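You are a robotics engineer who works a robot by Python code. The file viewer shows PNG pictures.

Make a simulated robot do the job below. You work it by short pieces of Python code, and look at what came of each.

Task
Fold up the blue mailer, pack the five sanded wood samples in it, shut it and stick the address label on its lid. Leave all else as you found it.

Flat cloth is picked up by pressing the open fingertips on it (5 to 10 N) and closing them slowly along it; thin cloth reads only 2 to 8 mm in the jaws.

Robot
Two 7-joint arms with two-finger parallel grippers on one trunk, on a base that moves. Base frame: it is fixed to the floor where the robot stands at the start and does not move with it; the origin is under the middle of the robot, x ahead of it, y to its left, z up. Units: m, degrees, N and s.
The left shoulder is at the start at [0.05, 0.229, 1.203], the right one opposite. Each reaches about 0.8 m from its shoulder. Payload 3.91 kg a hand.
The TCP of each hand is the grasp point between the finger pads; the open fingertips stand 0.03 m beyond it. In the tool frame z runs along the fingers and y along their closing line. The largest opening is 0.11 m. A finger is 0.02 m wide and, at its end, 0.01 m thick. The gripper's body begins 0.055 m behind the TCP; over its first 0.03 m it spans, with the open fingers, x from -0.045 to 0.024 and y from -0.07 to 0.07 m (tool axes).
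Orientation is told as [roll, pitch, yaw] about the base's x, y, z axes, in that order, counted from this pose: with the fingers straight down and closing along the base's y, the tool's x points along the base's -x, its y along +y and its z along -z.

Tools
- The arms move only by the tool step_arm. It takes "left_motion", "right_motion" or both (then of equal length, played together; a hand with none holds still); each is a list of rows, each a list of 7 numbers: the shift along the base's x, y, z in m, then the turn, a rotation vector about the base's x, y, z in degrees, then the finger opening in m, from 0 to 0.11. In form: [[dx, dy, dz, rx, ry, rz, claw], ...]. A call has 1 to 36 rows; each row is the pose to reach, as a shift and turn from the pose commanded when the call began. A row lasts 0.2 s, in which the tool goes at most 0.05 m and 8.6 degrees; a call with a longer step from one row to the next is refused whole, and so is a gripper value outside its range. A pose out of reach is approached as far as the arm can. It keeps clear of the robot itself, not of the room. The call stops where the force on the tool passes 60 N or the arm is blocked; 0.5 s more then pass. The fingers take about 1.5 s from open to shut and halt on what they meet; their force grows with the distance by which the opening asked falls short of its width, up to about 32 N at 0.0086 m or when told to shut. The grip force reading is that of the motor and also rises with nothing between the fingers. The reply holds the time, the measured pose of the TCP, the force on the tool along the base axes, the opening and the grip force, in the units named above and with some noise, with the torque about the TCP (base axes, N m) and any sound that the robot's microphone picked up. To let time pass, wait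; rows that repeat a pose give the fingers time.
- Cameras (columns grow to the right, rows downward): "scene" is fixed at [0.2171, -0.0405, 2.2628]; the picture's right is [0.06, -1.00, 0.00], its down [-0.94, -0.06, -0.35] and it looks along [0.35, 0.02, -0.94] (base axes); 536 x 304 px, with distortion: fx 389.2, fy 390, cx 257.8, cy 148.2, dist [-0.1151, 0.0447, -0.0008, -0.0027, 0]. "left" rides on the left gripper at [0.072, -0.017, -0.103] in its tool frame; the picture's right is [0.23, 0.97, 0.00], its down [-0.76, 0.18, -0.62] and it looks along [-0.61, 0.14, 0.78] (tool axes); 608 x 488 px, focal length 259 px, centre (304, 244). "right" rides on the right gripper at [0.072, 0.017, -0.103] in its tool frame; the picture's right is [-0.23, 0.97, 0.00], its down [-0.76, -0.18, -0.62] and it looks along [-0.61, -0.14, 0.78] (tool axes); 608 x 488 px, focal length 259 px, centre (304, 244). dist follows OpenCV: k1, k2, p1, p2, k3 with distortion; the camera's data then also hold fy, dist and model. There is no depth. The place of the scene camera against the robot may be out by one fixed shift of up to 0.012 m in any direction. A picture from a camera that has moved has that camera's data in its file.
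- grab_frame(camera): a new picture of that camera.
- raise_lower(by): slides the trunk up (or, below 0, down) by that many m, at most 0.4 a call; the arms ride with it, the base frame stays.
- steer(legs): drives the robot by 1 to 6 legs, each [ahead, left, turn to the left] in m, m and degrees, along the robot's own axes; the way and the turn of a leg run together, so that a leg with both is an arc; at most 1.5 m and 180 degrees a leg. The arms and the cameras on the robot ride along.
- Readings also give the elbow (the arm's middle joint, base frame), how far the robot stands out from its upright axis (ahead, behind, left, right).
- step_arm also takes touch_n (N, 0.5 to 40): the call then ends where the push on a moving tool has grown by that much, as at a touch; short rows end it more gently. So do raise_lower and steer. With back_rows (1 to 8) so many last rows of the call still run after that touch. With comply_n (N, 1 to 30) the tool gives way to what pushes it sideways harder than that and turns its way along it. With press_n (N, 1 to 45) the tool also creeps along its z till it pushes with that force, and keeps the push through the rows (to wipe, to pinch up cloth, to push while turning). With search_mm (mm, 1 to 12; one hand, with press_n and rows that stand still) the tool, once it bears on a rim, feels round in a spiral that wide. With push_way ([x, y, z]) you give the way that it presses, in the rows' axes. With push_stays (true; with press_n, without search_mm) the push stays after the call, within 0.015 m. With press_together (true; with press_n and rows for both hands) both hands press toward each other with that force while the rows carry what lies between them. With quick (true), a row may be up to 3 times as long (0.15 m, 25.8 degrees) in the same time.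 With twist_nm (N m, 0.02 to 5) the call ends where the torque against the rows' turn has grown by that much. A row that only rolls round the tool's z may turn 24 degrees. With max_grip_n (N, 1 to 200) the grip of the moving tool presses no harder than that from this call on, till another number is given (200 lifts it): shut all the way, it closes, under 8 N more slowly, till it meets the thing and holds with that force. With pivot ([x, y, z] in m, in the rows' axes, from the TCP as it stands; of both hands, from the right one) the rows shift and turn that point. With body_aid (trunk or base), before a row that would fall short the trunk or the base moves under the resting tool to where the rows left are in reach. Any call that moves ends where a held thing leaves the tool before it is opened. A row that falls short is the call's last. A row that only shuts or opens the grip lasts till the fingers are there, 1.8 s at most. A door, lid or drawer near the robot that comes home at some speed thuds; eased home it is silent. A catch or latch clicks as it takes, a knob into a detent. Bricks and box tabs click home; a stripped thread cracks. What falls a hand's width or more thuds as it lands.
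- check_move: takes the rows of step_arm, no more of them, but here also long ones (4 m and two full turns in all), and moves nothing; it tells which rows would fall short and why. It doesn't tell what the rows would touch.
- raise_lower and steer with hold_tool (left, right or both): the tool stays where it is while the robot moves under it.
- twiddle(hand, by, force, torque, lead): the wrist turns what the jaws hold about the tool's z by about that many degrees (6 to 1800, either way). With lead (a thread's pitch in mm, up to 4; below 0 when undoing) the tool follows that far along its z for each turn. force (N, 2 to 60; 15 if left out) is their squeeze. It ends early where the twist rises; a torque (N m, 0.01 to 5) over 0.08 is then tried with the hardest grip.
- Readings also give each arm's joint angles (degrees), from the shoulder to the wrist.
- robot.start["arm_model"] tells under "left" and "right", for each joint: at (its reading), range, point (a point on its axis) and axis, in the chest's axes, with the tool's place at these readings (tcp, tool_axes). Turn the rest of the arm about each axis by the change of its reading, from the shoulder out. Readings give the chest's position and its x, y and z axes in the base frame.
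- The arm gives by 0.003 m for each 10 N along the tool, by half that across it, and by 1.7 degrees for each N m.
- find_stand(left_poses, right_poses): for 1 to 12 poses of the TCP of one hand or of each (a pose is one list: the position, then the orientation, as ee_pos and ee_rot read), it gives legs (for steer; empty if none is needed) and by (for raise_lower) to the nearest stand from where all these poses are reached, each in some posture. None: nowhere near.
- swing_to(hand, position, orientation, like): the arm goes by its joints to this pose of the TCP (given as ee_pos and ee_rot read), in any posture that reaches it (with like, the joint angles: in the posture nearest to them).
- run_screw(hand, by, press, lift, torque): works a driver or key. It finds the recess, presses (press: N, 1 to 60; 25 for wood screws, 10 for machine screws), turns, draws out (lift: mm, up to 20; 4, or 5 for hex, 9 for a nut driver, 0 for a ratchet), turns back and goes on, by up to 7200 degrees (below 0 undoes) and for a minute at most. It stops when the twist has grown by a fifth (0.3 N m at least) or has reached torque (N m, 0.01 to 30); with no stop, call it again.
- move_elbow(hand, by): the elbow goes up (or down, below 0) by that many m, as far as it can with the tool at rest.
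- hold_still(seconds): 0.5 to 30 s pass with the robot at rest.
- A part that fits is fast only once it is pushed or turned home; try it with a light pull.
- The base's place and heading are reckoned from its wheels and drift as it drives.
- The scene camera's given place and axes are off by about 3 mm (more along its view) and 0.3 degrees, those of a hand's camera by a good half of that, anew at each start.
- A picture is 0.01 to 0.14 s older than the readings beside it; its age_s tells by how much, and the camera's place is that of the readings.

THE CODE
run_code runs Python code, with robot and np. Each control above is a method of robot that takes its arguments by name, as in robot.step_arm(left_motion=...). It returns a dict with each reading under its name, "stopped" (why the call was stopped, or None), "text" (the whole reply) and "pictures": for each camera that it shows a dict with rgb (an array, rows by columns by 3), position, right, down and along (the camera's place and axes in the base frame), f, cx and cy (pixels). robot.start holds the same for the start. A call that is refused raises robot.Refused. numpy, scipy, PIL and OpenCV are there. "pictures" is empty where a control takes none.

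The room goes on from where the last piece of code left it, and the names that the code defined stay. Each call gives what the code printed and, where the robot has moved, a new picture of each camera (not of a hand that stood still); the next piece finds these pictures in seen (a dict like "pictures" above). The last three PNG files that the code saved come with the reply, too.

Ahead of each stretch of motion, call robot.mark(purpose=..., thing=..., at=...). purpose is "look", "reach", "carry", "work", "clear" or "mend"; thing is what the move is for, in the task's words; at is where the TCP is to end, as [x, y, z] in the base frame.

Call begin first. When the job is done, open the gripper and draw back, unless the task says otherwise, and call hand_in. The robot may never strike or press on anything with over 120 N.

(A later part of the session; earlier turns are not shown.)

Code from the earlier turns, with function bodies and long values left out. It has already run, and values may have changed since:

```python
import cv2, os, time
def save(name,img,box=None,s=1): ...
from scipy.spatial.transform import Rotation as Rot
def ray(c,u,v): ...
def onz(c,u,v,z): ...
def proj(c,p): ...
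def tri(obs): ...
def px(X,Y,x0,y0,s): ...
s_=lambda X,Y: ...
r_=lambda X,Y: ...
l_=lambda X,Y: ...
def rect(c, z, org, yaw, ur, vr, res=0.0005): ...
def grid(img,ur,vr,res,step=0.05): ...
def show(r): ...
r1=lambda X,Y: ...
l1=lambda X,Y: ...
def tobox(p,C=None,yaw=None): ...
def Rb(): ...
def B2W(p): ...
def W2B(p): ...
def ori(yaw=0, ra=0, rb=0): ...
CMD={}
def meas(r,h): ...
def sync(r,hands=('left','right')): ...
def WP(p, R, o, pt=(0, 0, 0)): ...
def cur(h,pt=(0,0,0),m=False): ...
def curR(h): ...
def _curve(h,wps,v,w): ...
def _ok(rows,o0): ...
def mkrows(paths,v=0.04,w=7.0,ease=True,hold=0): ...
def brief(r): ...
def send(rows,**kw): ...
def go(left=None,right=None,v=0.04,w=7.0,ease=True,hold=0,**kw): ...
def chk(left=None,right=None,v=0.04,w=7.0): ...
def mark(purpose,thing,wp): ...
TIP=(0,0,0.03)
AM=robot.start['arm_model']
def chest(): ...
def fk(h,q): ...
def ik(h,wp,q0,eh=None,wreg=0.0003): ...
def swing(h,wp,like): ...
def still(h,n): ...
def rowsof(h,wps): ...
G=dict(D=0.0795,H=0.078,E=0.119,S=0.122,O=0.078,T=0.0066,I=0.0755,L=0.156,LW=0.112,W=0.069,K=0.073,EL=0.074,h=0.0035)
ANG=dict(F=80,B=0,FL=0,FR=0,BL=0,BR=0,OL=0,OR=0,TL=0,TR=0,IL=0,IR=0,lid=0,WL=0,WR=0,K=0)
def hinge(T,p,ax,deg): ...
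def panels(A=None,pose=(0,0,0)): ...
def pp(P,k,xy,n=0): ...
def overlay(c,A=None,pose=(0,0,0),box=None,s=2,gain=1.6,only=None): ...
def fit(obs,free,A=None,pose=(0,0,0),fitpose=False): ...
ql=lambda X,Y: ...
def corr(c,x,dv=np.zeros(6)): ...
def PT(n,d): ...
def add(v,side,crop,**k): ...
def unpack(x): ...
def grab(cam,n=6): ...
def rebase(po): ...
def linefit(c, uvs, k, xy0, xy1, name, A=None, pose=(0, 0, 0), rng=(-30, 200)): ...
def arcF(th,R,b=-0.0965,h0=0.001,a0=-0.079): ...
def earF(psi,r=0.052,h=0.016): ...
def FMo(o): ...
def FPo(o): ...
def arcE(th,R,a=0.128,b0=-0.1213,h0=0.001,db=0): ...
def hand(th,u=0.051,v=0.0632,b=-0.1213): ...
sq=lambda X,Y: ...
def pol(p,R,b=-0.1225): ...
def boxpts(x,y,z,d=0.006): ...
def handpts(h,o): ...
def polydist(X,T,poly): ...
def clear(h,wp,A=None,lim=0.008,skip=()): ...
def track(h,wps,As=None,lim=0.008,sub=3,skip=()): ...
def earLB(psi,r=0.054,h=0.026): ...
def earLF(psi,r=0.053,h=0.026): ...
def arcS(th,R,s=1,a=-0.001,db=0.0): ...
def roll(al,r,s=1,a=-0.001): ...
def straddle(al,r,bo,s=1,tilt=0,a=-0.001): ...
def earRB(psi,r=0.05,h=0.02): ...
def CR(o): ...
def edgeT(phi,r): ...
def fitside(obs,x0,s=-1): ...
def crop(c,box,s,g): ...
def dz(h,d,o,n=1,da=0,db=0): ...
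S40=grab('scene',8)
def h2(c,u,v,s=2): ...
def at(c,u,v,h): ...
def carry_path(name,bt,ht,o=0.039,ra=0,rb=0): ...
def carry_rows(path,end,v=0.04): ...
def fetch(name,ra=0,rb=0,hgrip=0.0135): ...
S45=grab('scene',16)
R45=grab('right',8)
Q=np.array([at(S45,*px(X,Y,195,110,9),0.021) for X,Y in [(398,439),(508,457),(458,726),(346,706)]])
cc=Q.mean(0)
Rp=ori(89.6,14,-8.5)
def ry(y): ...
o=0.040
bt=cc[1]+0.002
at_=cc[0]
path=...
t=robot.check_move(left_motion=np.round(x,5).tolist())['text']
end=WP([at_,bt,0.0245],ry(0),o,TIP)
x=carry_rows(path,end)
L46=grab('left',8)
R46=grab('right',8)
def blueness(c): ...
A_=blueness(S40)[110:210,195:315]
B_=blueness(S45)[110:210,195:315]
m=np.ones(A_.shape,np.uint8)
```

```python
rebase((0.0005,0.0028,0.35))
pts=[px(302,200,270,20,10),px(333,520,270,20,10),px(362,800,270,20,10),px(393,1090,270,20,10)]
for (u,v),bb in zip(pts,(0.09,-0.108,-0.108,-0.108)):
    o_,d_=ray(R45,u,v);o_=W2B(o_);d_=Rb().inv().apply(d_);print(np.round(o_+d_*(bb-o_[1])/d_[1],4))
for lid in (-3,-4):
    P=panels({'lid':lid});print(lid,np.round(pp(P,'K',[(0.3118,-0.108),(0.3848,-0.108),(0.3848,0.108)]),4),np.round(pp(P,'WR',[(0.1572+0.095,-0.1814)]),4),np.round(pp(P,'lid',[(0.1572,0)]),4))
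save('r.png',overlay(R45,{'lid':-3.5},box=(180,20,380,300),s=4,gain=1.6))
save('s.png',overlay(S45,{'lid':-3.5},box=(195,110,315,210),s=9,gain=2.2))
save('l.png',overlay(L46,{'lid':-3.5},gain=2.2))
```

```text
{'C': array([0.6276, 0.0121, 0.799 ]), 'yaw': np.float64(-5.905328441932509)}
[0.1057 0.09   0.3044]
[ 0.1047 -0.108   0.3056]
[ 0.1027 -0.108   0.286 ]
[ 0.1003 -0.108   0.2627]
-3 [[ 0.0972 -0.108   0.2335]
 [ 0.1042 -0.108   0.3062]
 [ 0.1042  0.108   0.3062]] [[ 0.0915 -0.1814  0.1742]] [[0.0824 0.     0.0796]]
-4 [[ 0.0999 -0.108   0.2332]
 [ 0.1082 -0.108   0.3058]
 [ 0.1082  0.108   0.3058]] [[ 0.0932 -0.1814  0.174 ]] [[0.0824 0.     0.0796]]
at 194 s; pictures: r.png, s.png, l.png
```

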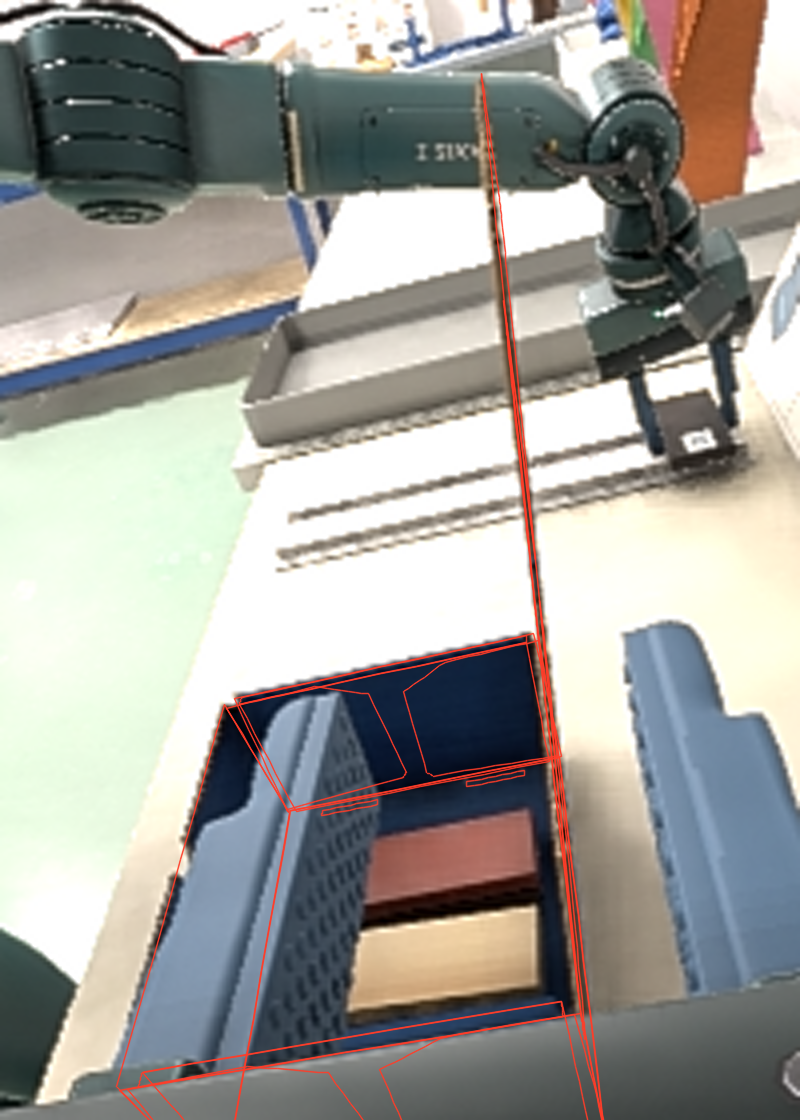

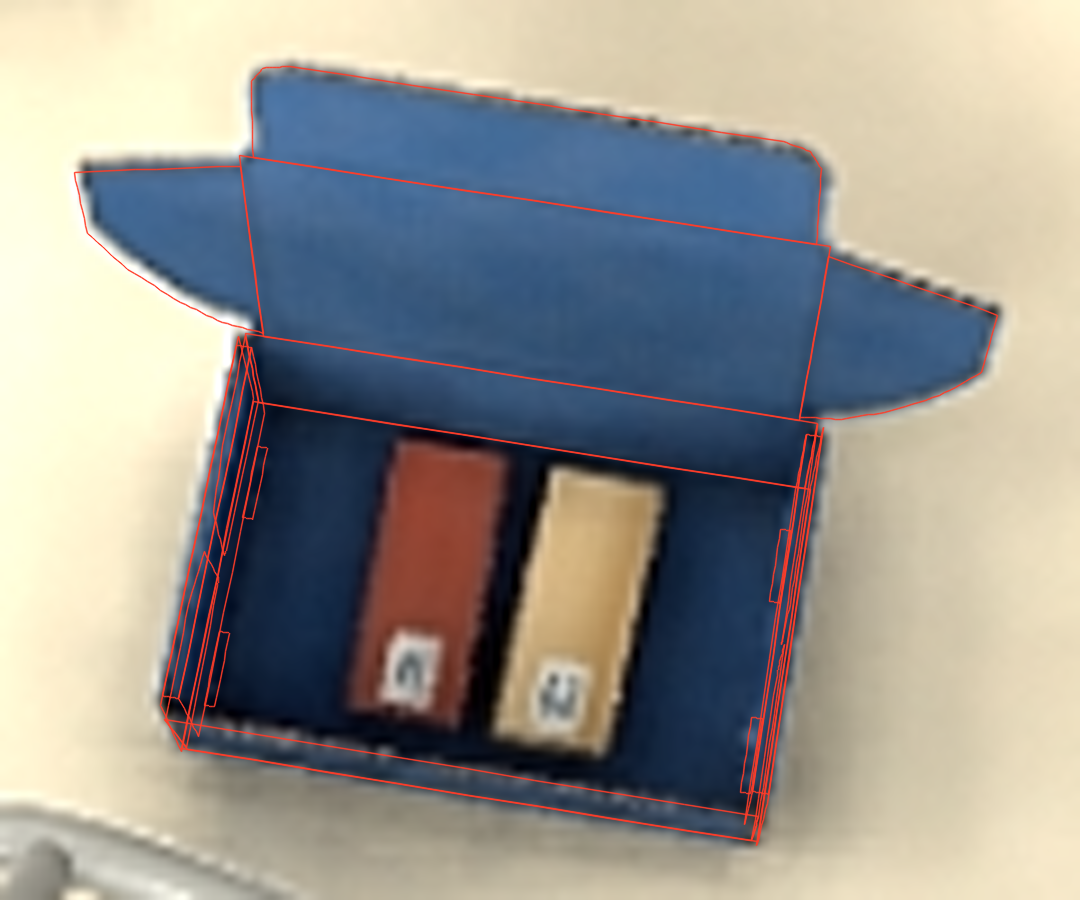

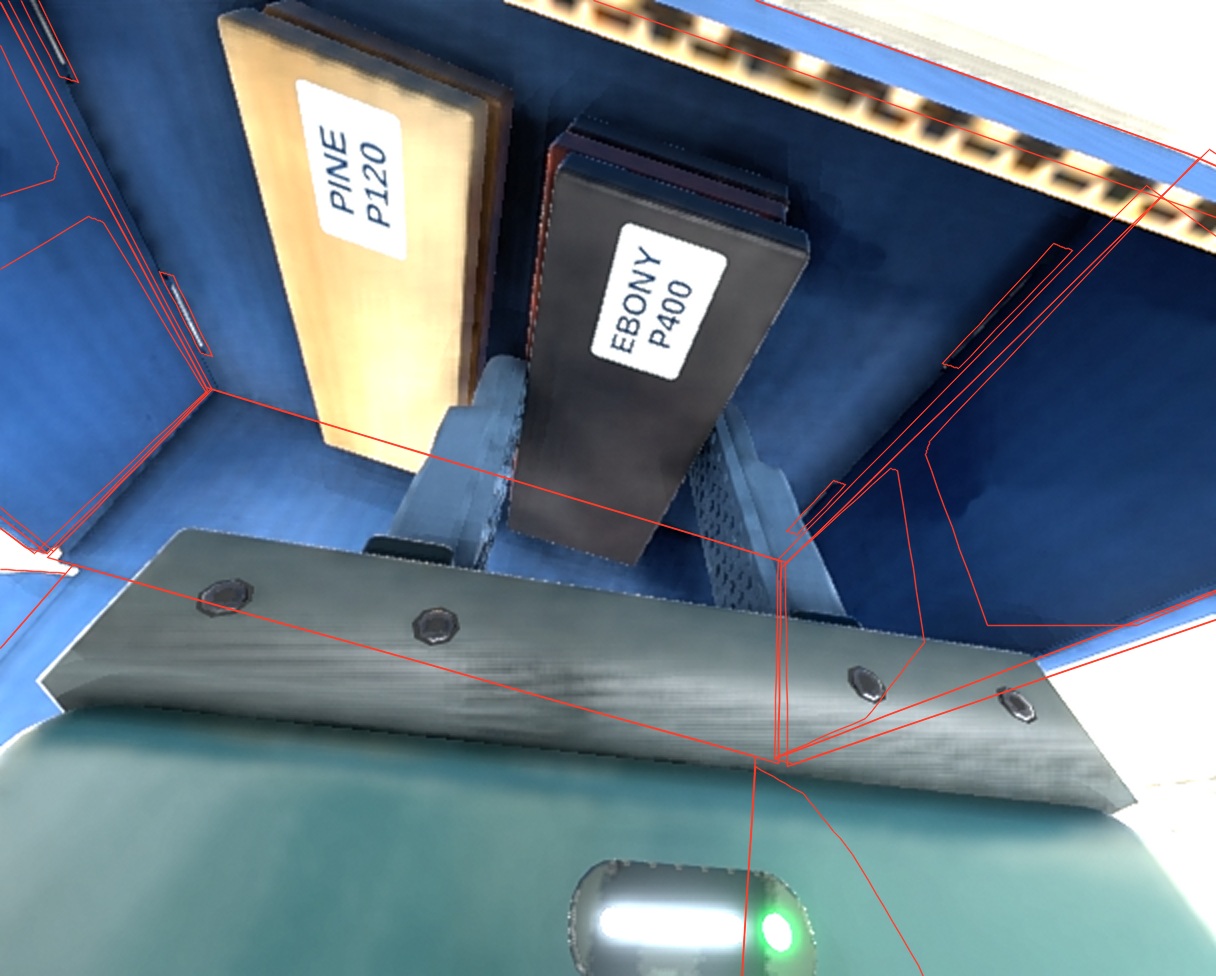

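```python
ANG.update({'lid':-3.2,'F':85.5})
A1=G['D']+G['H'];A2_=A1+G['L']
def lidA(g): return g+2.5   # g: lid's tilt from upright
def onpanel(key,A,xy,zd,xd,o,pt=TIP,n=0):
    P=panels(A);M=P[key][0][:3,:3];zd=np.array(zd,float);xd=np.array(xd,float)
    R=Rot.from_matrix(M@np.c_[xd,np.cross(zd,xd),zd]);return WP(pp(P,key,xy,n)[0],R,o,pt)
def wingpose(s,om,g,d,o,tau=35,x=0.100):
    t=np.radians(tau);k='WL' if s>0 else 'WR'
    return onpanel(k,{k:om,'lid':lidA(g)},(A1+x,s*(G['LW']+d)),(-np.sin(t),-s*np.cos(t),0),(np.cos(t),-s*np.sin(t),0),o)
def wingpush(s,om,g,o,psi,tau,d=0.043,x=0.108,pitch=0):
    # rear finger's upper tip corner on the wing's outer face
    k='WL' if s>0 else 'WR';P=panels({k:om,'lid':lidA(g)})
    R=Rot.from_euler('y',pitch,degrees=True)*Rot.from_euler('z',-s*psi,degrees=True).inv()*ori(s*90,-s*(90-tau),0)
    return WP(pp(P,k,(A1+x,s*(G['LW']+d)),-0.0015)[0],R,o,(0.01,-s*o/2,0.03))
for s,h in ((1,'left'),(-1,'right')):
    a=wingpose(s,60,-5.7,0.048,0.003);b=wingpush(s,60,-5.7,0.003,60,35,pitch=5.7,d=0.048-0.0057,x=0.1082)
    print(np.round((a[0]-b[0])*1000,1),np.degrees((a[1]*b[1].inv()).magnitude()))
PATH={}
for s,h in ((1,'left'),(-1,'right')):
    w=[wingpose(s,0,-5.7,0.095,0.03,x=0.125),wingpose(s,0,-5.7,0.048,0.02)]+[wingpose(s,om,-5.7,0.048,0.003) for om in (20,40,60)]
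    w+=[wingpush(s,80,-5,0.026,50,33,pitch=4),wingpush(s,98,-3,0.03,38,30,pitch=2),wingpush(s,98,22,0.03,28,28,pitch=-4),wingpush(s,98,48,0.03,25,28,pitch=-10)]
    As=[{'WL':om,'WR':om,'lid':lidA(g)} for om,g in [(0,-5.7),(0,-5.7),(20,-5.7),(40,-5.7),(60,-5.7),(80,-5),(98,-3),(98,22),(98,48)]]
    PATH[h]=w;print(h);track(h,w,As,lim=0.015,sub=1)
print(AM['left']['range'],AM['right']['range'])
```

```text
[ 0. -0. -0.] 1.6314881478325943e-14
[ 0.  0. -0.] 1.6697912077683464e-14
left
0 [ 53  47 -44  78 -65  83 -65]  
1 [ 52  43 -46  80 -69  77 -63]  1.0:f+/WL 10,f-/WL 10
2 [ 44  53 -45 102 -81  57 -36]  1.0:f+/WL 1,f-/WL 1
3 [  35   54  -41  120 -113   52    2]  1.0:f+/WL 1,f-/WL 1
4 [  30   44  -39  130 -145   70   33]  1.0:f+/WL 1,f-/WL 1
5 [  28   47  -40  131 -140   60   25]  1.0:f+/WL 12,f-/WL 2
6 [  28   51  -42  127 -127   46    8]  1.0:f+/WL 7,f-/WL 2
7 [  22   60  -47  128 -119   28  -11]  1.0:f+/WL 4,f-/WL 2
8 [  16   61  -53  126 -124   16  -20]  1.0:f+/WL 3,f-/WL 2
right
0 [ 63  49 -56  67 124 -87 104]  
1 [ 60  46 -57  71 122 -80 107]  1.0:f+/WR 10,f-/WR 10
2 [ 53  59 -58  95 115 -56 129]  1.0:f+/WR 1,f-/WR 1
3 [ 49  66 -58 114  87 -41 168]  1.0:f+/WR 1,f-/WR 1
4 [ 12  15  -2 128  36 -89 172]  1.0:f+/WR 1,f-/WR 1
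5 [  9  15  -1 128  45 -85 163]  1.0:f+/WR 2,f-/WR 12
6 [  9  16   1 124  58 -83 150]  1.0:f+/WR 2,f-/WR 7
7 [ -2  17   6 124  70 -79 130]  1.0:f+/WR 2,f-/WR 4
8 [-12  15   8 122  74 -74 112]  1.0:f+/WR 2,f-/WR 3
[[-66.0, 170.0], [-23.0, 147.0], [-147.0, 147.0], [2.0, 144.0], [-164.0, 164.0], [-115.0, 115.0], [-172.0, 172.0]] [[-66.0, 170.0], [-23.0, 147.0], [-147.0, 147.0], [2.0, 144.0], [-164.0, 164.0], [-115.0, 115.0], [-172.0, 172.0]]
at 194 s; pictures: none, as the robot has not moved
```

```python
def wingpath(s,tau):
    w=[wingpose(s,0,-5.7,0.095,0.03,tau=tau,x=0.1+0.047*np.tan(np.radians(tau))),wingpose(s,0,-5.7,0.048,0.02,tau=tau)]+[wingpose(s,om,-5.7,0.048,0.003,tau=tau) for om in (20,40,57)]
    dd=0.048-0.01*np.sin(np.radians(tau));xx=0.1+0.01*np.cos(np.radians(tau))
    w+=[wingpush(s,om,g,o,psi,ta,d=dd,x=xx,pitch=pi) for om,g,o,psi,ta,pi in [(78,-5,0.026,47,tau+2,4),(98,-3,0.03,36,tau+5,2),(98,22,0.03,27,tau+8,-4),(98,48,0.03,22,tau+12,-10)]]
    return w
As=[{'WL':om,'WR':om,'lid':lidA(g)} for om,g in [(0,-5.7),(0,-5.7),(20,-5.7),(40,-5.7),(57,-5.7),(78,-5),(98,-3),(98,22),(98,48)]]
for tau in (5,12,20):
    print('tau',tau);w=wingpath(-1,tau);track('right',w,As,lim=0.02,sub=1)
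    print(robot.check_move(right_motion=np.round(rowsof('right',w),4).tolist())['text'])
for tau in (20,35,45):
    print('left tau',tau);w=[WP([0.004,0.034,0.12],ori(0,0,0),0.05,TIP),WP([0,0.25,0.2],ori(50,-30,0),0.03,TIP)]+wingpath(1,tau);track('left',w,[{},{}]+As,lim=0.02,sub=1)
    print(robot.check_move(left_motion=np.round(rowsof('left',w),4).tolist())['text'])
```

```text
tau 5
0 [ 49  43 -47  51 145 -92  86]  
1 [ 47  42 -48  59 144 -84  88]  1.0:f+/WR 10,f-/WR 10
2 [ 30  56 -42  88 148 -51  92]  1.0:f+/WR 1,f-/WR 1
3 [ 18  64 -40 111 148 -16  93]  1.0:f+/WR 1,f-/WR 1
4 [ 17  65 -48 124 153  16  87]  1.0:f+/WR 1,f-/WR 1
5 [ 21  67 -51 123 153   5  87]  1.0:f+/WR 2,f-/WR 14
6 [ 31  67 -58 119 151  -8  90]  1.0:f+/WR 2,f-/WR 11
7 [ 17  68 -49 117 154 -19  74]  1.0:f+/WR 2,f-/WR 8
8 [  9  66 -47 114 153 -24  62]  1.0:f+/TR 19,f+/IR 19,f+/WR 2,f-/F 19,f-/OR 18,f-/TR 17,f-/IR 17,f-/WR 7
every row is in reach
tau 12
0 [ 52  45 -49  56 141 -89  90]  
1 [ 50  44 -50  62 140 -82  92]  1.0:f+/WR 10,f-/WR 10
2 [ 36  59 -47  91 141 -49 100]  1.0:f+/WR 1,f-/WR 1
3 [ 34  70 -57 113 137 -13 111]  1.0:f+/WR 1,f-/WR 1
4 [ 47  71 -76 127 163  21  88]  1.0:f+/WR 1,f-/WR 1
5 [ 52  72 -81 125 164  11  86]  1.0:f+/WR 2,f-/WR 13
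6 [ 65  71 -93 121 162  -2  87]  1.0:f+/WR 2,f-/WR 10
7 [ 49  74 -83 121 164 -12  71]  1.0:f+/WR 2,f-/WR 7
8 [ 37  72 -77 118 164 -14  57]  1.0:f+/WR 2,f-/TR 19,f-/IR 19,f-/WR 7
every row is in reach
tau 20
0 [ 55  47 -52  60 135 -88  95]  
1 [ 53  45 -53  66 134 -81  97]  1.0:f+/WR 10,f-/WR 10
2 [ 43  60 -52  93 133 -50 110]  1.0:f+/WR 2,f-/WR 1
3 [ 44  71 -62 114 107 -18 145]  1.0:f+/WR 1,f-/WR 1
4 [ 100   67 -131  128  164   25  105]  1.0:f+/WR 1,f-/WR 1
5 [ 100   67 -130  127  161   15  103]  1.0:f+/WR 1,f-/WR 13
6 [ 100   66 -128  122  158    1  101]  1.0:f+/WR 2,f-/WR 8
7 [  86   72 -119  124  154   -6   89]  1.0:f+/WR 2,f-/WR 5
8 [  70   73 -109  123  151   -6   77]  1.0:f+/WR 2,f-/WR 5
every row is in reach
left tau 20
0 [  69   15  -76   95 -110   99 -103]  
1 [ 61  67 -57 110 -76  79 -90]  
2 [ 51  49 -50  73 -46  76 -79]  
3 [ 50  46 -52  76 -49  70 -77]  1.0:f+/WL 10,f-/WL 10
4 [ 42  59 -54 101 -56  39 -60]  1.0:f+/WL 1,f-/WL 1
5 [  22   57  -36  120 -112   31   -6]  1.0:f+/WL 1,f-/WL 1
6 [   9   39  -25  131 -152   51   19]  1.0:f+/WL 1,f-/WL 1
7 [  12   43  -28  130 -140   46   11]  1.0:f+/WL 13,f-/WL 2
8 [  18   47  -32  126 -123   44   -4]  1.0:f+/WL 8,f-/WL 2
9 [  13   54  -35  128 -114   36  -20]  1.0:f+/WL 5,f-/WL 2
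10 [   8   56  -40  127 -116   29  -31]  1.0:f+/WL 5,f-/WL 2
every row is in reach
left tau 35
0 [  69   15  -76   95 -110   99 -103]  
1 [ 61  67 -57 110 -76  79 -90]  
2 [ 61  50 -56  78 -57  79 -67]  
3 [ 58  46 -58  80 -61  72 -65]  1.0:f+/WL 10,f-/WL 10
4 [ 54  57 -60 102 -74  50 -39]  1.0:f+/WL 1,f-/WL 1
5 [  46   60  -55  120 -111   45    6]  1.0:f+/WL 1,f-/WL 1
6 [  40   53  -51  129 -140   60   38]  1.0:f+/WL 1,f-/WL 1
7 [  42   53  -53  129 -132   56   27]  1.0:f+/WL 11,f-/WL 1
8 [  45   53  -54  125 -120   54   11]  1.0:f+/WL 6,f-/WL 2
9 [  40   58  -57  130 -121   48    2]  1.0:f+/WL 3,f-/WL 2
10 [  34   59  -61  132 -132   44   -2]  1.0:f+/WL 3,f-/WL 2
every row is in reach
left tau 45
0 [  69   15  -76   95 -110   99 -103]  
1 [ 61  67 -57 110 -76  79 -90]  
2 [ 68  49 -59  80 -65  83 -60]  
3 [ 64  45 -62  82 -69  75 -58]  1.0:f+/WL 10,f-/WL 10
4 [ 60  54 -62 102 -82  60 -29]  1.0:f+/WL 1,f-/WL 1
5 [  57   56  -61  117 -107   57    9]  1.0:f+/WL 1,f-/WL 1
6 [  55   51  -61  125 -129   68   38]  1.0:f+/WL 1,f-/WL 1
7 [  55   51  -61  125 -123   65   28]  1.0:f+/WL 11,f-/WL 1
8 [  57   50  -62  122 -114   64   14]  1.0:f+/WL 5,f-/WL 2
9 [  53   55  -65  129 -118   60    7]  1.0:f+/WL 2,f-/WL 2
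10 [  47   56  -70  132 -131   57    6]  1.0:f+/WL 2,f-/WL 2
every row is in reach
at 194 s; pictures: scene
```

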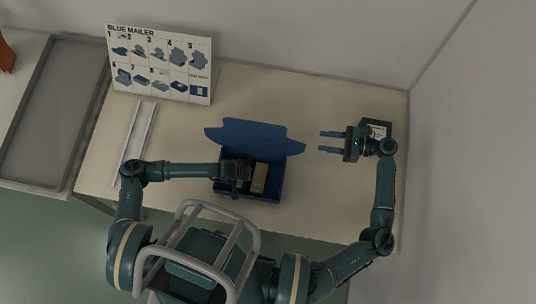

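```python
FL=Rot.from_euler('z',180,degrees=True)
def flip(w): return [w[0],w[1]*FL,w[2]]
def wingpath(s,tau):
    w=[wingpose(s,0,-5.7,0.095,0.03,tau=tau,x=0.1+0.047*np.tan(np.radians(tau))),wingpose(s,0,-5.7,0.048,0.02,tau=tau)]+[wingpose(s,om,-5.7,0.048,0.003,tau=tau) for om in (20,41,62)]
    dd=0.048-0.01*np.sin(np.radians(tau));xx=0.1+0.01*np.cos(np.radians(tau))
    w+=[wingpush(s,om,g,o,psi,ta,d=dd,x=xx,pitch=pi) for om,g,o,psi,ta,pi in [(80,-5,0.026,55,tau,4),(98,-3,0.03,46,tau,2),(98,22,0.03,36,tau-3,-6),(98,48,0.03,28,tau-5,-14)]]
    return w if s>0 else [flip(x) for x in w]
As=[{'WL':om,'WR':om,'lid':lidA(g)} for om,g in [(0,-5.7),(0,-5.7),(20,-5.7),(41,-5.7),(62,-5.7),(80,-5),(98,-3),(98,22),(98,48)]]
tau=40
pre=[WP([0.095,-0.225,0.26],ori(-30,75,0),0.035,TIP),WP([0.093,-0.225,0.235],ori(30,62,0),0.03,TIP)]
w=pre+wingpath(-1,tau);track('right',w,[{},{}]+As,lim=0.02,sub=1)
print(robot.check_move(right_motion=np.round(rowsof('right',w),4).tolist())['text'])
def tuckpose(s,ka,g,y,o,tilt=12,sd=0.046):
    t=np.radians(tilt)
    return onpanel('K',{'K':ka,'lid':lidA(g)},(A2_+sd,s*y),(np.sin(t),-s*np.cos(t),0),(np.cos(t),s*np.sin(t),0),o)
wt=[tuckpose(1,0,48,0.135,0.03),tuckpose(1,0,48,0.092,0.02)]+[tuckpose(1,k,g,0.092,0.003) for k,g in [(33,49),(66,51),(99,55),(99,68)]]
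At=[{'WL':90,'WR':90,'lid':lidA(g),'K':k} for k,g in [(0,48),(0,48),(33,49),(66,51),(99,55),(99,68)]]
w=[WP([0.004,0.034,0.12],ori(0,0,0),0.05,TIP),WP([0,0.25,0.2],ori(50,-30,0),0.03,TIP)]+wingpath(1,tau)+wt
track('left',w,[{},{}]+As+At,lim=0.02,sub=1)
```

```text
0 [ 53  48 -38  62 133 -92  37]  
1 [ 53  47 -36  67 119 -93 -18]  
2 [ 57  43 -38  68 108 -97 -69]  
3 [ 53  40 -40  73 105 -90 -67]  1.0:f+/WR 10,f-/WR 10
4 [ 42  50 -36  96  98 -72 -43]  1.0:f+/WR 1,f-/WR 1
5 [ 33  55 -33 114  77 -61  -9]  1.0:f+/WR 1,f-/WR 1
6 [ 29  48 -32 127  47 -72  24]  1.0:f+/WR 1,f-/WR 1
7 [ 28  49 -33 128  50 -68  19]  1.0:f+/WR 13,f-/WR 2
8 [ 28  50 -33 127  57 -63   8]  1.0:f+/WR 8,f-/WR 2
9 [ 13  61 -32 131  60 -40  -8]  1.0:f+/WR 4,f-/WR 1
10 [  8  67 -41 127  69 -19 -33]  1.0:f+/WR 3,f-/WR 2
right hand would fall short: row 11 (row 11: joint 5, 7 at its end (1 is at the shoulder); short by 0.007 m and 57.0 degrees; another posture of the arm reaches the last pose; with body_aid the robot looks for a place from which the rows are in reach)
0 [  69   15  -76   95 -110   99 -103]  
1 [ 61  67 -57 110 -76  79 -90]  
2 [ 64  50 -58  79 -61  80 -63]  
3 [ 61  46 -60  81 -65  73 -62]  1.0:f+/WL 10,f-/WL 10
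4 [ 57  56 -61 102 -78  55 -33]  1.0:f+/WL 1,f-/WL 1
5 [  51   58  -58  119 -111   51   10]  1.0:f+/WL 1,f-/WL 1
6 [  47   49  -56  129 -140   70   45]  1.0:f+/WL 2,f-/WL 1
7 [  47   49  -57  130 -139   66   40]  1.0:f+/WL 13,f-/WL 2
8 [  47   51  -58  129 -134   58   30]  1.0:f+/WL 8,f-/WL 1
9 [  36   60  -62  134 -145   39   23]  1.0:f+/WL 4,f-/WL 2
10 [  26   63  -64  130 -158   22   16]  1.0:f+/WL 3,f-/WL 2
11 [  77   61 -117  102 -164  -63   -4]  
12 [  76   56 -114  104 -162  -57   -6]  1.0:f+/K 10,f-/K 10
13 [  81   55 -122  104 -164  -55  -40]  1.0:f+/K 2,f-/K 1
14 [  85   53 -128  104 -164  -50  -76]  1.0:f+/K 1,f+/WL 17,f-/K 1
15 [  82   53 -127  104 -164  -42 -114]  1.0:f+/K 1,f+/WL 3,f-/K 2,f-/WL 15
16 [  75   53 -124  103 -164  -39 -131]  1.0:f+/F 14,f+/K 1,f+/FL 7,f+/OL 4,f+/TL 4,f+/IL 5,f+/WL 3,f-/F 6,f-/K 2,f-/FL 11,f-/OL 8,f-/TL 8,f-/IL 8,f-/WL 15
at 194 s; pictures: scene
```

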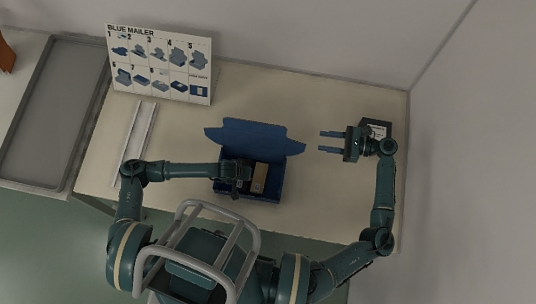

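```python
def wingpath(s,tau):
    w=[wingpose(s,0,-5.7,0.095,0.03,tau=tau,x=0.1+0.047*np.tan(np.radians(tau))),wingpose(s,0,-5.7,0.048,0.02,tau=tau)]+[wingpose(s,om,-5.7,0.048,0.003,tau=tau) for om in (20,41,62)]
    dd=0.048-0.01*np.sin(np.radians(tau));xx=0.1+0.01*np.cos(np.radians(tau))
    w+=[wingpush(s,om,g,o,psi,ta,d=dd,x=xx,pitch=pi) for om,g,o,psi,ta,pi in [(80,-5,0.026,52,tau,5),(98,-3,0.03,38,tau,4),(98,22,0.03,22,tau,2),(98,48,0.03,10,tau,0)]]
    return w if s>0 else [flip(x) for x in w]
tau=42
w=pre+wingpath(-1,tau);track('right',w,[{},{}]+As,lim=0.02,sub=1)
print(robot.check_move(right_motion=np.round(rowsof('right',w),4).tolist())['text'])
w=[WP([0.004,0.034,0.12],ori(0,0,0),0.05,TIP),WP([0,0.25,0.2],ori(50,-30,0),0.03,TIP)]+wingpath(1,tau)+wt
track('left',w,[{},{}]+As+At,lim=0.02,sub=1)
print(robot.check_move(left_motion=np.round(rowsof('left',w[:11]),4).tolist())['text'])
print(robot.check_move(left_motion=np.round(rowsof('left',w[:2]+w[10:]),4).tolist())['text'])
```

```text
0 [ 53  48 -38  62 133 -92  37]  
1 [ 53  47 -36  67 119 -93 -18]  
2 [ 59  43 -39  69 106 -97 -68]  
3 [ 54  40 -41  74 104 -90 -66]  1.0:f+/WR 10,f-/WR 10
4 [ 43  50 -37  96  97 -73 -41]  1.0:f+/WR 1,f-/WR 2
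5 [ 36  54 -34 114  77 -64  -8]  1.0:f+/WR 2,f-/WR 1
6 [ 32  49 -34 127  48 -73  25]  1.0:f+/WR 1,f-/WR 1
7 [ 32  49 -34 126  56 -69  15]  1.0:f+/WR 12,f-/WR 1
8 [ 32  50 -33 122  69 -66  -4]  1.0:f+/WR 6,f-/WR 2
9 [ 24  55 -30 121  84 -63 -28]  1.0:f+/WR 2,f-/WR 2
10 [ 18  55 -30 117  90 -63 -48]  1.0:f+/WR 6,f-/WR 2
every row is in reach
0 [  69   15  -76   95 -110   99 -103]  
1 [ 61  67 -57 110 -76  79 -90]  
2 [ 66  50 -58  79 -63  81 -62]  
3 [ 62  46 -61  82 -66  74 -60]  1.0:f+/WL 10,f-/WL 10
4 [ 58  55 -62 102 -80  57 -32]  1.0:f+/WL 1,f-/WL 1
5 [  53   57  -59  119 -110   53   10]  1.0:f+/WL 1,f-/WL 1
6 [  50   49  -58  128 -138   71   45]  1.0:f+/WL 1,f-/WL 1
7 [  50   50  -59  128 -132   65   36]  1.0:f+/WL 12,f-/WL 1
8 [  51   52  -58  125 -119   57   16]  1.0:f+/WL 6,f-/WL 2
9 [  46   58  -59  125 -104   48   -9]  1.0:f+/WL 2,f-/WL 2
10 [ 40  59 -61 121 -95  45 -33]  1.0:f+/WL 6,f-/WL 2
11 [   6   34  -11  102  -49   80 -130]  
12 [   8   30  -16  104  -53   75 -128]  1.0:f+/K 10,f-/K 10
13 [   7   28  -14  104  -61   81 -160]  1.0:f+/K 2,f-/K 1
14 [   6    1    9  110  -90  110 -172] ERR 0.025 10.4 1.0:f+/K 1,f+/WL 17,f-/K 1
15 [  82   53 -127  104 -164  -42 -114]  1.0:f+/K 1,f+/WL 3,f-/K 2,f-/WL 15
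16 [  75   53 -124  103 -164  -39 -131]  1.0:f+/F 14,f+/K 1,f+/FL 7,f+/OL 4,f+/TL 4,f+/IL 5,f+/WL 3,f-/F 6,f-/K 2,f-/FL 11,f-/OL 8,f-/TL 8,f-/IL 8,f-/WL 15
every row is in reach
left hand would fall short: row 7, 8, 9 (row 7: joint 7 at its end (1 is at the shoulder); short by 0.011 m and 15.0 degrees; another posture of the arm reaches the last pose; with body_aid the robot looks for a place from which the rows are in reach)
at 194 s; pictures: scene
```

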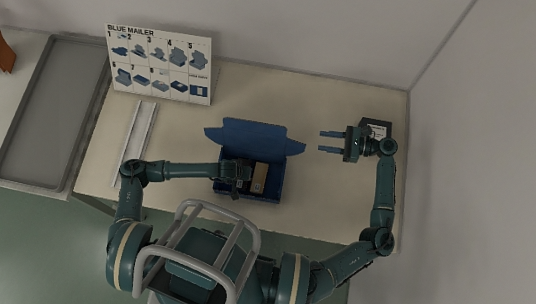

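```python
wt=[flip(x) for x in [tuckpose(1,0,48,0.135,0.03,tilt=4),tuckpose(1,0,48,0.092,0.02,tilt=4)]+[tuckpose(1,k,g,0.092,0.003,tilt=4) for k,g in [(33,49),(66,51),(99,55),(99,68)]]]
w=[WP([0.004,0.034,0.12],ori(0,0,0),0.05,TIP),WP([0,0.25,0.2],ori(50,-30,0),0.03,TIP)]+wingpath(1,tau)[-1:]+wt
track('left',w,[{},{}]+As[-1:]+At,lim=0.02,sub=1)
print(robot.check_move(left_motion=np.round(rowsof('left',w),4).tolist())['text'])
c=cur('left',TIP);Rn=Rb().inv()*CMD['left'][1]
WL_=wingpath(1,tau);WR_=wingpath(-1,tau)
pl=[WP(c+[0,0,0.03],Rn,0.058,TIP),WP(c+[-0.005,0.004,0.085],ori(4,-8,-12),0.056,TIP),WP([-0.005,0.12,0.15],ori(22,-16,-8),0.045,TIP),WP([0.02,0.235,0.195],ori(58,-34,-2),0.035,TIP),WL_[0]]
pr=pre+[WR_[0]]
track('left',pl,lim=0.02);track('right',pr,lim=0.02)
rows=mkrows({'left':pl,'right':pr},0.035,8);print(len(rows['left']))
```

```text
0 [  69   15  -76   95 -110   99 -103]  
1 [ 61  67 -57 110 -76  79 -90]  
2 [ 40  59 -61 121 -95  45 -33]  1.0:f+/WL 6,f-/WL 2
3 [ 27  64 -53 109 -17  53  24]  
4 [ 30  59 -56 111 -21  47  27]  1.0:f+/K 10,f-/K 10
5 [ 23  57 -50 111 -29  49  -4]  1.0:f+/K 1,f-/K 2
6 [ 16  53 -44 108 -38  52 -36]  1.0:f+/K 1,f-/K 2
7 [ 12  47 -38 103 -46  55 -70]  1.0:f+/K 1,f+/WL 16,f-/K 1,f-/WL 3
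8 [  8  43 -36  99 -48  57 -87]  1.0:f+/F 6,f+/K 2,f+/FL 7,f+/OL 4,f+/TL 4,f+/IL 5,f+/WL 16,f-/F 13,f-/K 1,f-/FL 3,f-/OL 1,f-/TL 0,f-/IL 3,f-/WL 3
left hand would fall short: row 4, 5, 6, 7 (row 4: joint 5, 7 at its end (1 is at the shoulder); short by 0.005 m and 16.0 degrees; another posture of the arm reaches the last pose; with body_aid the robot looks for a place from which the rows are in reach)
0 [  61   23  -83  105 -130   82  -97]  
1 [  65   23  -78  109 -122   89  -95]  
2 [  62   42  -66  118 -109   85  -88]  
3 [ 55  63 -52 107 -77  77 -84]  
4 [ 63  48 -53  79 -66  84 -61]  
0 [ 53  48 -38  62 133 -92  37]  
1 [ 53  47 -36  67 119 -93 -18]  
2 [ 59  43 -39  69 106 -97 -68]  
24
at 194 s; pictures: scene
```

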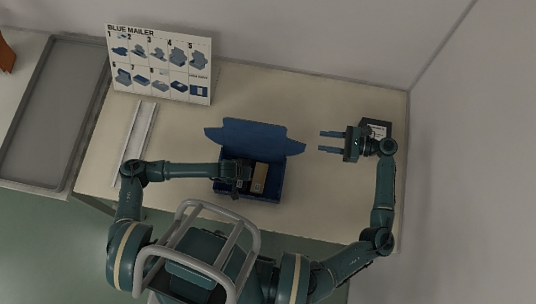

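```python
dn=WP(c+[0,0,-0.002],Rn,0.040,TIP)
mark('carry','ebony wood sample',dn)
r=send({'left':rowsof('left',[dn])})
CMD['left'][2]=0.058
rows=mkrows({'left':pl,'right':pr},0.035,8)
rows={h:np.vstack([[0,0,0,0,0,0,CMD[h][2]],x]) for h,x in rows.items()}
t=robot.check_move(**{h+'_motion':np.round(x,5).tolist() for h,x in rows.items()})['text'];print(t)
if 'every row' in t:
    mark('reach','wings of the blue mailer',pl[-1])
    r=send(rows)
    L47=grab('left',8);R47=grab('right',8);S47=grab('scene',8)
    save('l.png',overlay(L47,gain=1.6));save('r.png',overlay(R47,gain=1.6));save('s.png',overlay(S47,box=(185,105,325,210),s=8,gain=2.2))
```

```text
t=194.5 stopped=None
 L tcp(box mm)=[-0.5 37.8 51.2] rpy=[ -8.8 -14.1   2.1] F=[-0.2  0.8  3.5] M=[-0.08 -0.01 -0.02] open=0.0479 grip=25.3 q=[  58   22  -85  102 -133   78  -98] elb=[-0.12  0.36  0.25]
 R tcp(box mm)=[  92.8 -247.1  267.1] rpy=[  2.9  84.2 -87.6] F=[-1.1  0.2 -0.1] M=[0.03 0.   0.  ] open=0.0396 grip=0.1 q=[ 53  49 -44  62 146 -89  92] elb=[-0.21 -0.43  0.29]
  >> left joints allow a turn about the tool's z of: [110.0, -300.0]
every row is in reach
t=200.4 stopped=None
 L tcp(box mm)=[ 98.3 229.1 239. ] rpy=[ 9.1 47.5 96.9] F=[-0.9 -0.4  0.1] M=[ 0.03 -0.01 -0.02] open=0.0308 grip=0.1 q=[ 62  47 -51  79 -67  85 -60] elb=[-0.16  0.48  0.31]
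 R tcp(box mm)=[  99.1 -230.8  242.2] rpy=[  8.7 -47.6  83.4] F=[-0.2  0.8  0.3] M=[ 0.    0.   -0.04] open=0.0302 grip=0.2 q=[  58   42  -35   68  104 -100  -67] elb=[-0.18 -0.4   0.29]
  >> left joints allow a turn about the tool's z of: [110.0, -240.0]
  >> right joints allow a turn about the tool's z of: [240.0, -100.0]
at 200 s; pictures: scene, right, left, l.png, r.png, s.png
```

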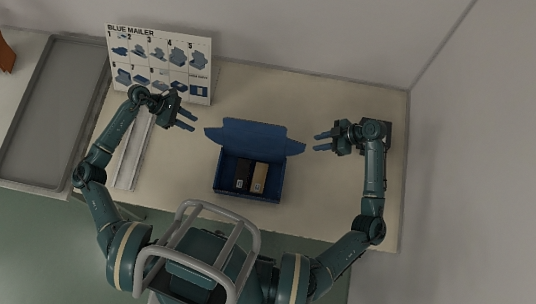

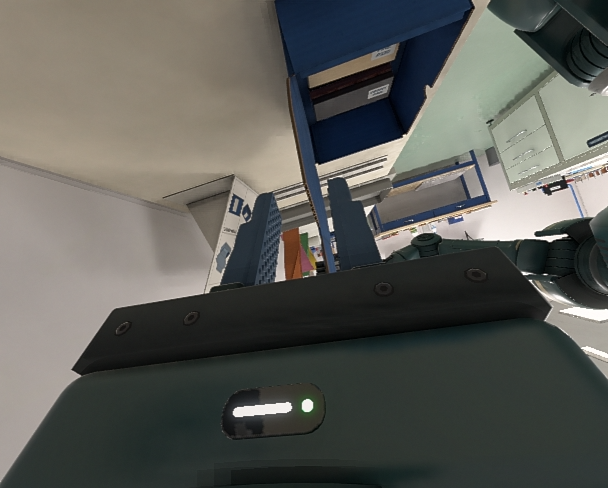

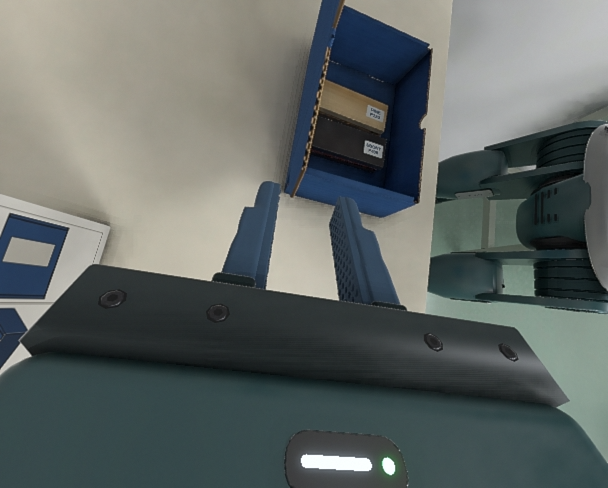

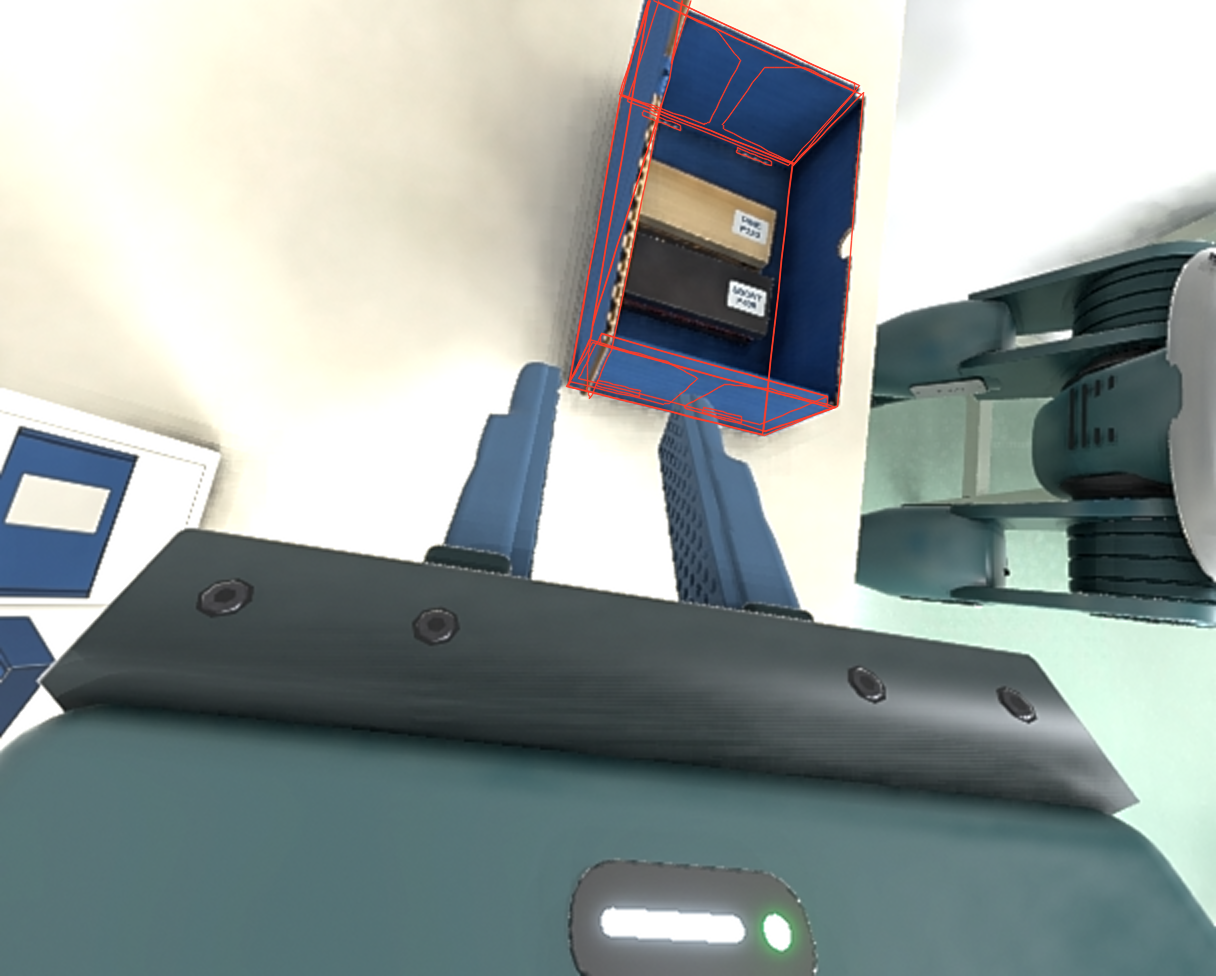

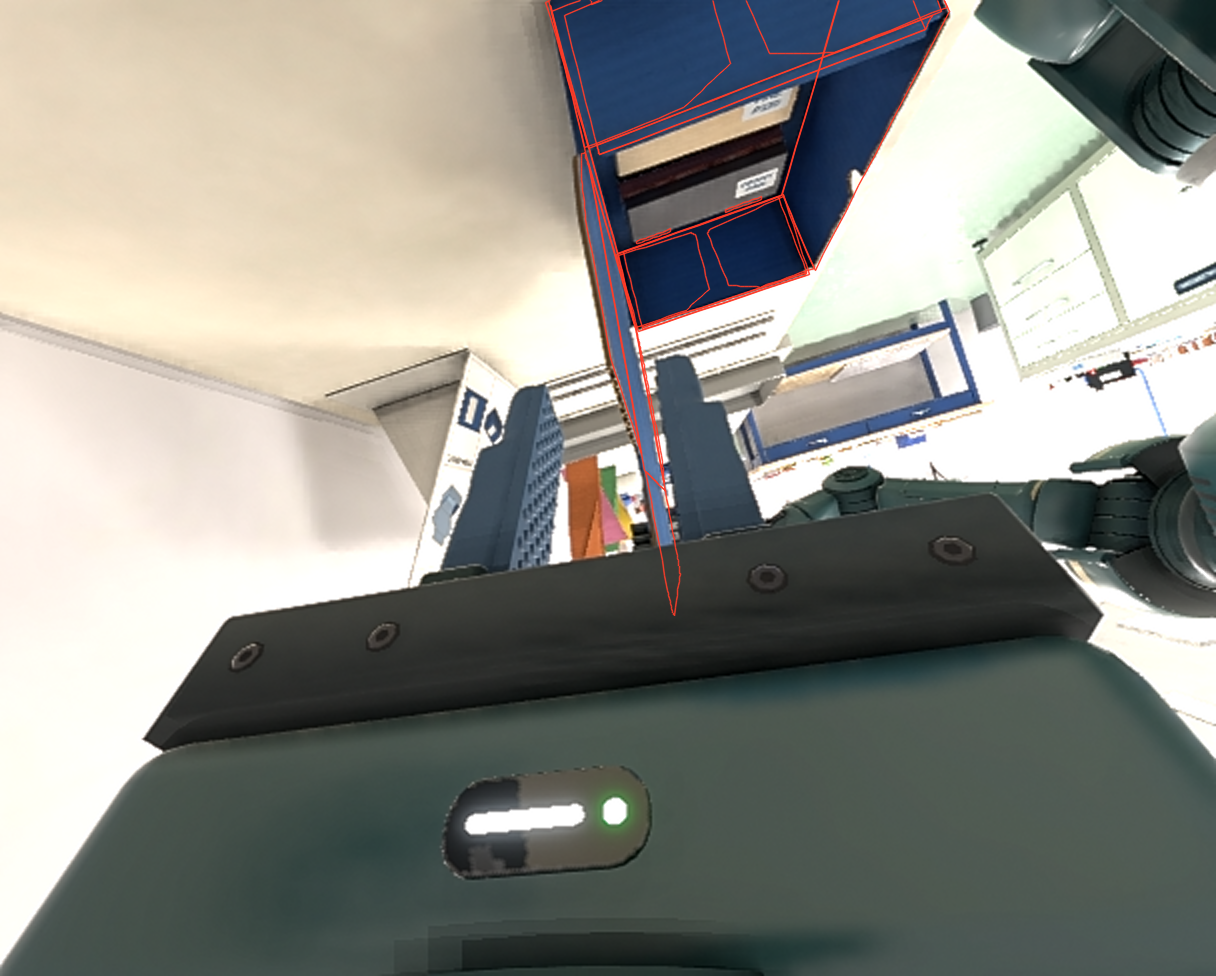

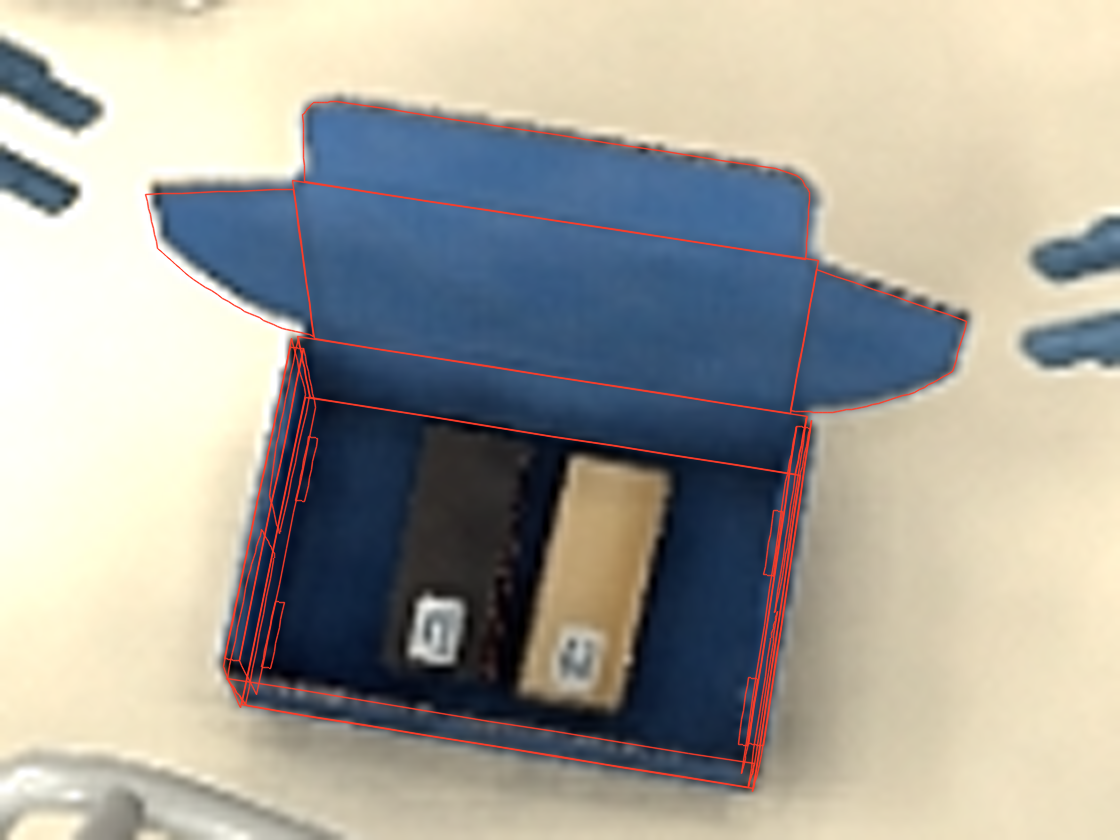

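```python
def WPs(s,w): return w if s>0 else flip(w)
def sh(w,d): return [w[0]+Rb().apply(d),w[1],w[2]]
OFF={1:np.array([0.0,-0.0005,0]),-1:np.array([0.001,-0.0005,0])}
def wp2(s,om,o,d=0.048): return sh(WPs(s,wingpose(s,om,-5.7,d,o,tau=tau)),OFF[s])
mark('reach','wings of the blue mailer',wp2(1,0,0.002))
rows=mkrows({'left':[wp2(1,0,0.014)],'right':[wp2(-1,0,0.014)]},0.02,8)
for h in rows:
    g=rows[h][-1].copy();g[6]=0.002;rows[h]=np.vstack([rows[h],g])
r=send(rows)
if r['stopped'] is None:
    oms=(10,20,30,41,52,62)
    mark('work','wings of the blue mailer',wp2(1,62,0.002))
    r=go([wp2(1,om,0.002) for om in oms],[wp2(-1,om,0.002) for om in oms],v=0.02,w=7)
    A={'WL':60,'WR':60}
    L48=grab('left',6);R48=grab('right',6);S48=grab('scene',6)
    save('l.png',overlay(L48,A,gain=1.8));save('r.png',overlay(R48,A,gain=1.8));save('s.png',overlay(S48,A,box=(185,105,325,210),s=8,gain=2.2))
```

```text
t=202.4 stopped=None
 L tcp(box mm)=[ 93.6 181.4 196.9] rpy=[ 9.1 47.5 96.9] F=[-0.2 -1.2 -0.4] M=[-0.01 -0.05  0.02] open=0.0022 grip=31.8 q=[ 58  43 -53  81 -71  78 -58] elb=[-0.16  0.46  0.29]
 R tcp(box mm)=[  95.4 -186.3  199.3] rpy=[  8.7 -47.6  83.6] F=[ 1.  -0.4  0.1] M=[0.02 0.05 0.  ] open=0.0021 grip=32.4 q=[ 53  39 -38  73 102 -92 -65] elb=[-0.18 -0.39  0.26]
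  >> left joints allow a turn about the tool's z of: [110.0, -240.0]
  >> right joints allow a turn about the tool's z of: [240.0, -100.0]
t=204.9 stopped=None
 L tcp(box mm)=[ 32.1 144.9 203. ] rpy=[  4.   42.9 154.8] F=[ 0.3 -1.2 -0.1] M=[-0.08 -0.16 -0.25] open=0.0022 grip=32.6 q=[  50   49  -59  128 -138   71   45] elb=[-0.2   0.48  0.27]
 R tcp(box mm)=[  34.  -147.5  205.5] rpy=[  3.6 -42.8  25.5] F=[1.5 1.4 2.9] M=[ 0.21 -0.14  0.09] open=0.0021 grip=31.4 q=[ 36  52 -39 126  50 -70  27] elb=[-0.26 -0.44  0.25]
  >> left joints allow a turn about the tool's z of: [270.0, -170.0]
  >> right joints allow a turn about the tool's z of: [190.0, -220.0]
at 205 s; pictures: scene, right, left, l.png, r.png, s.png
```

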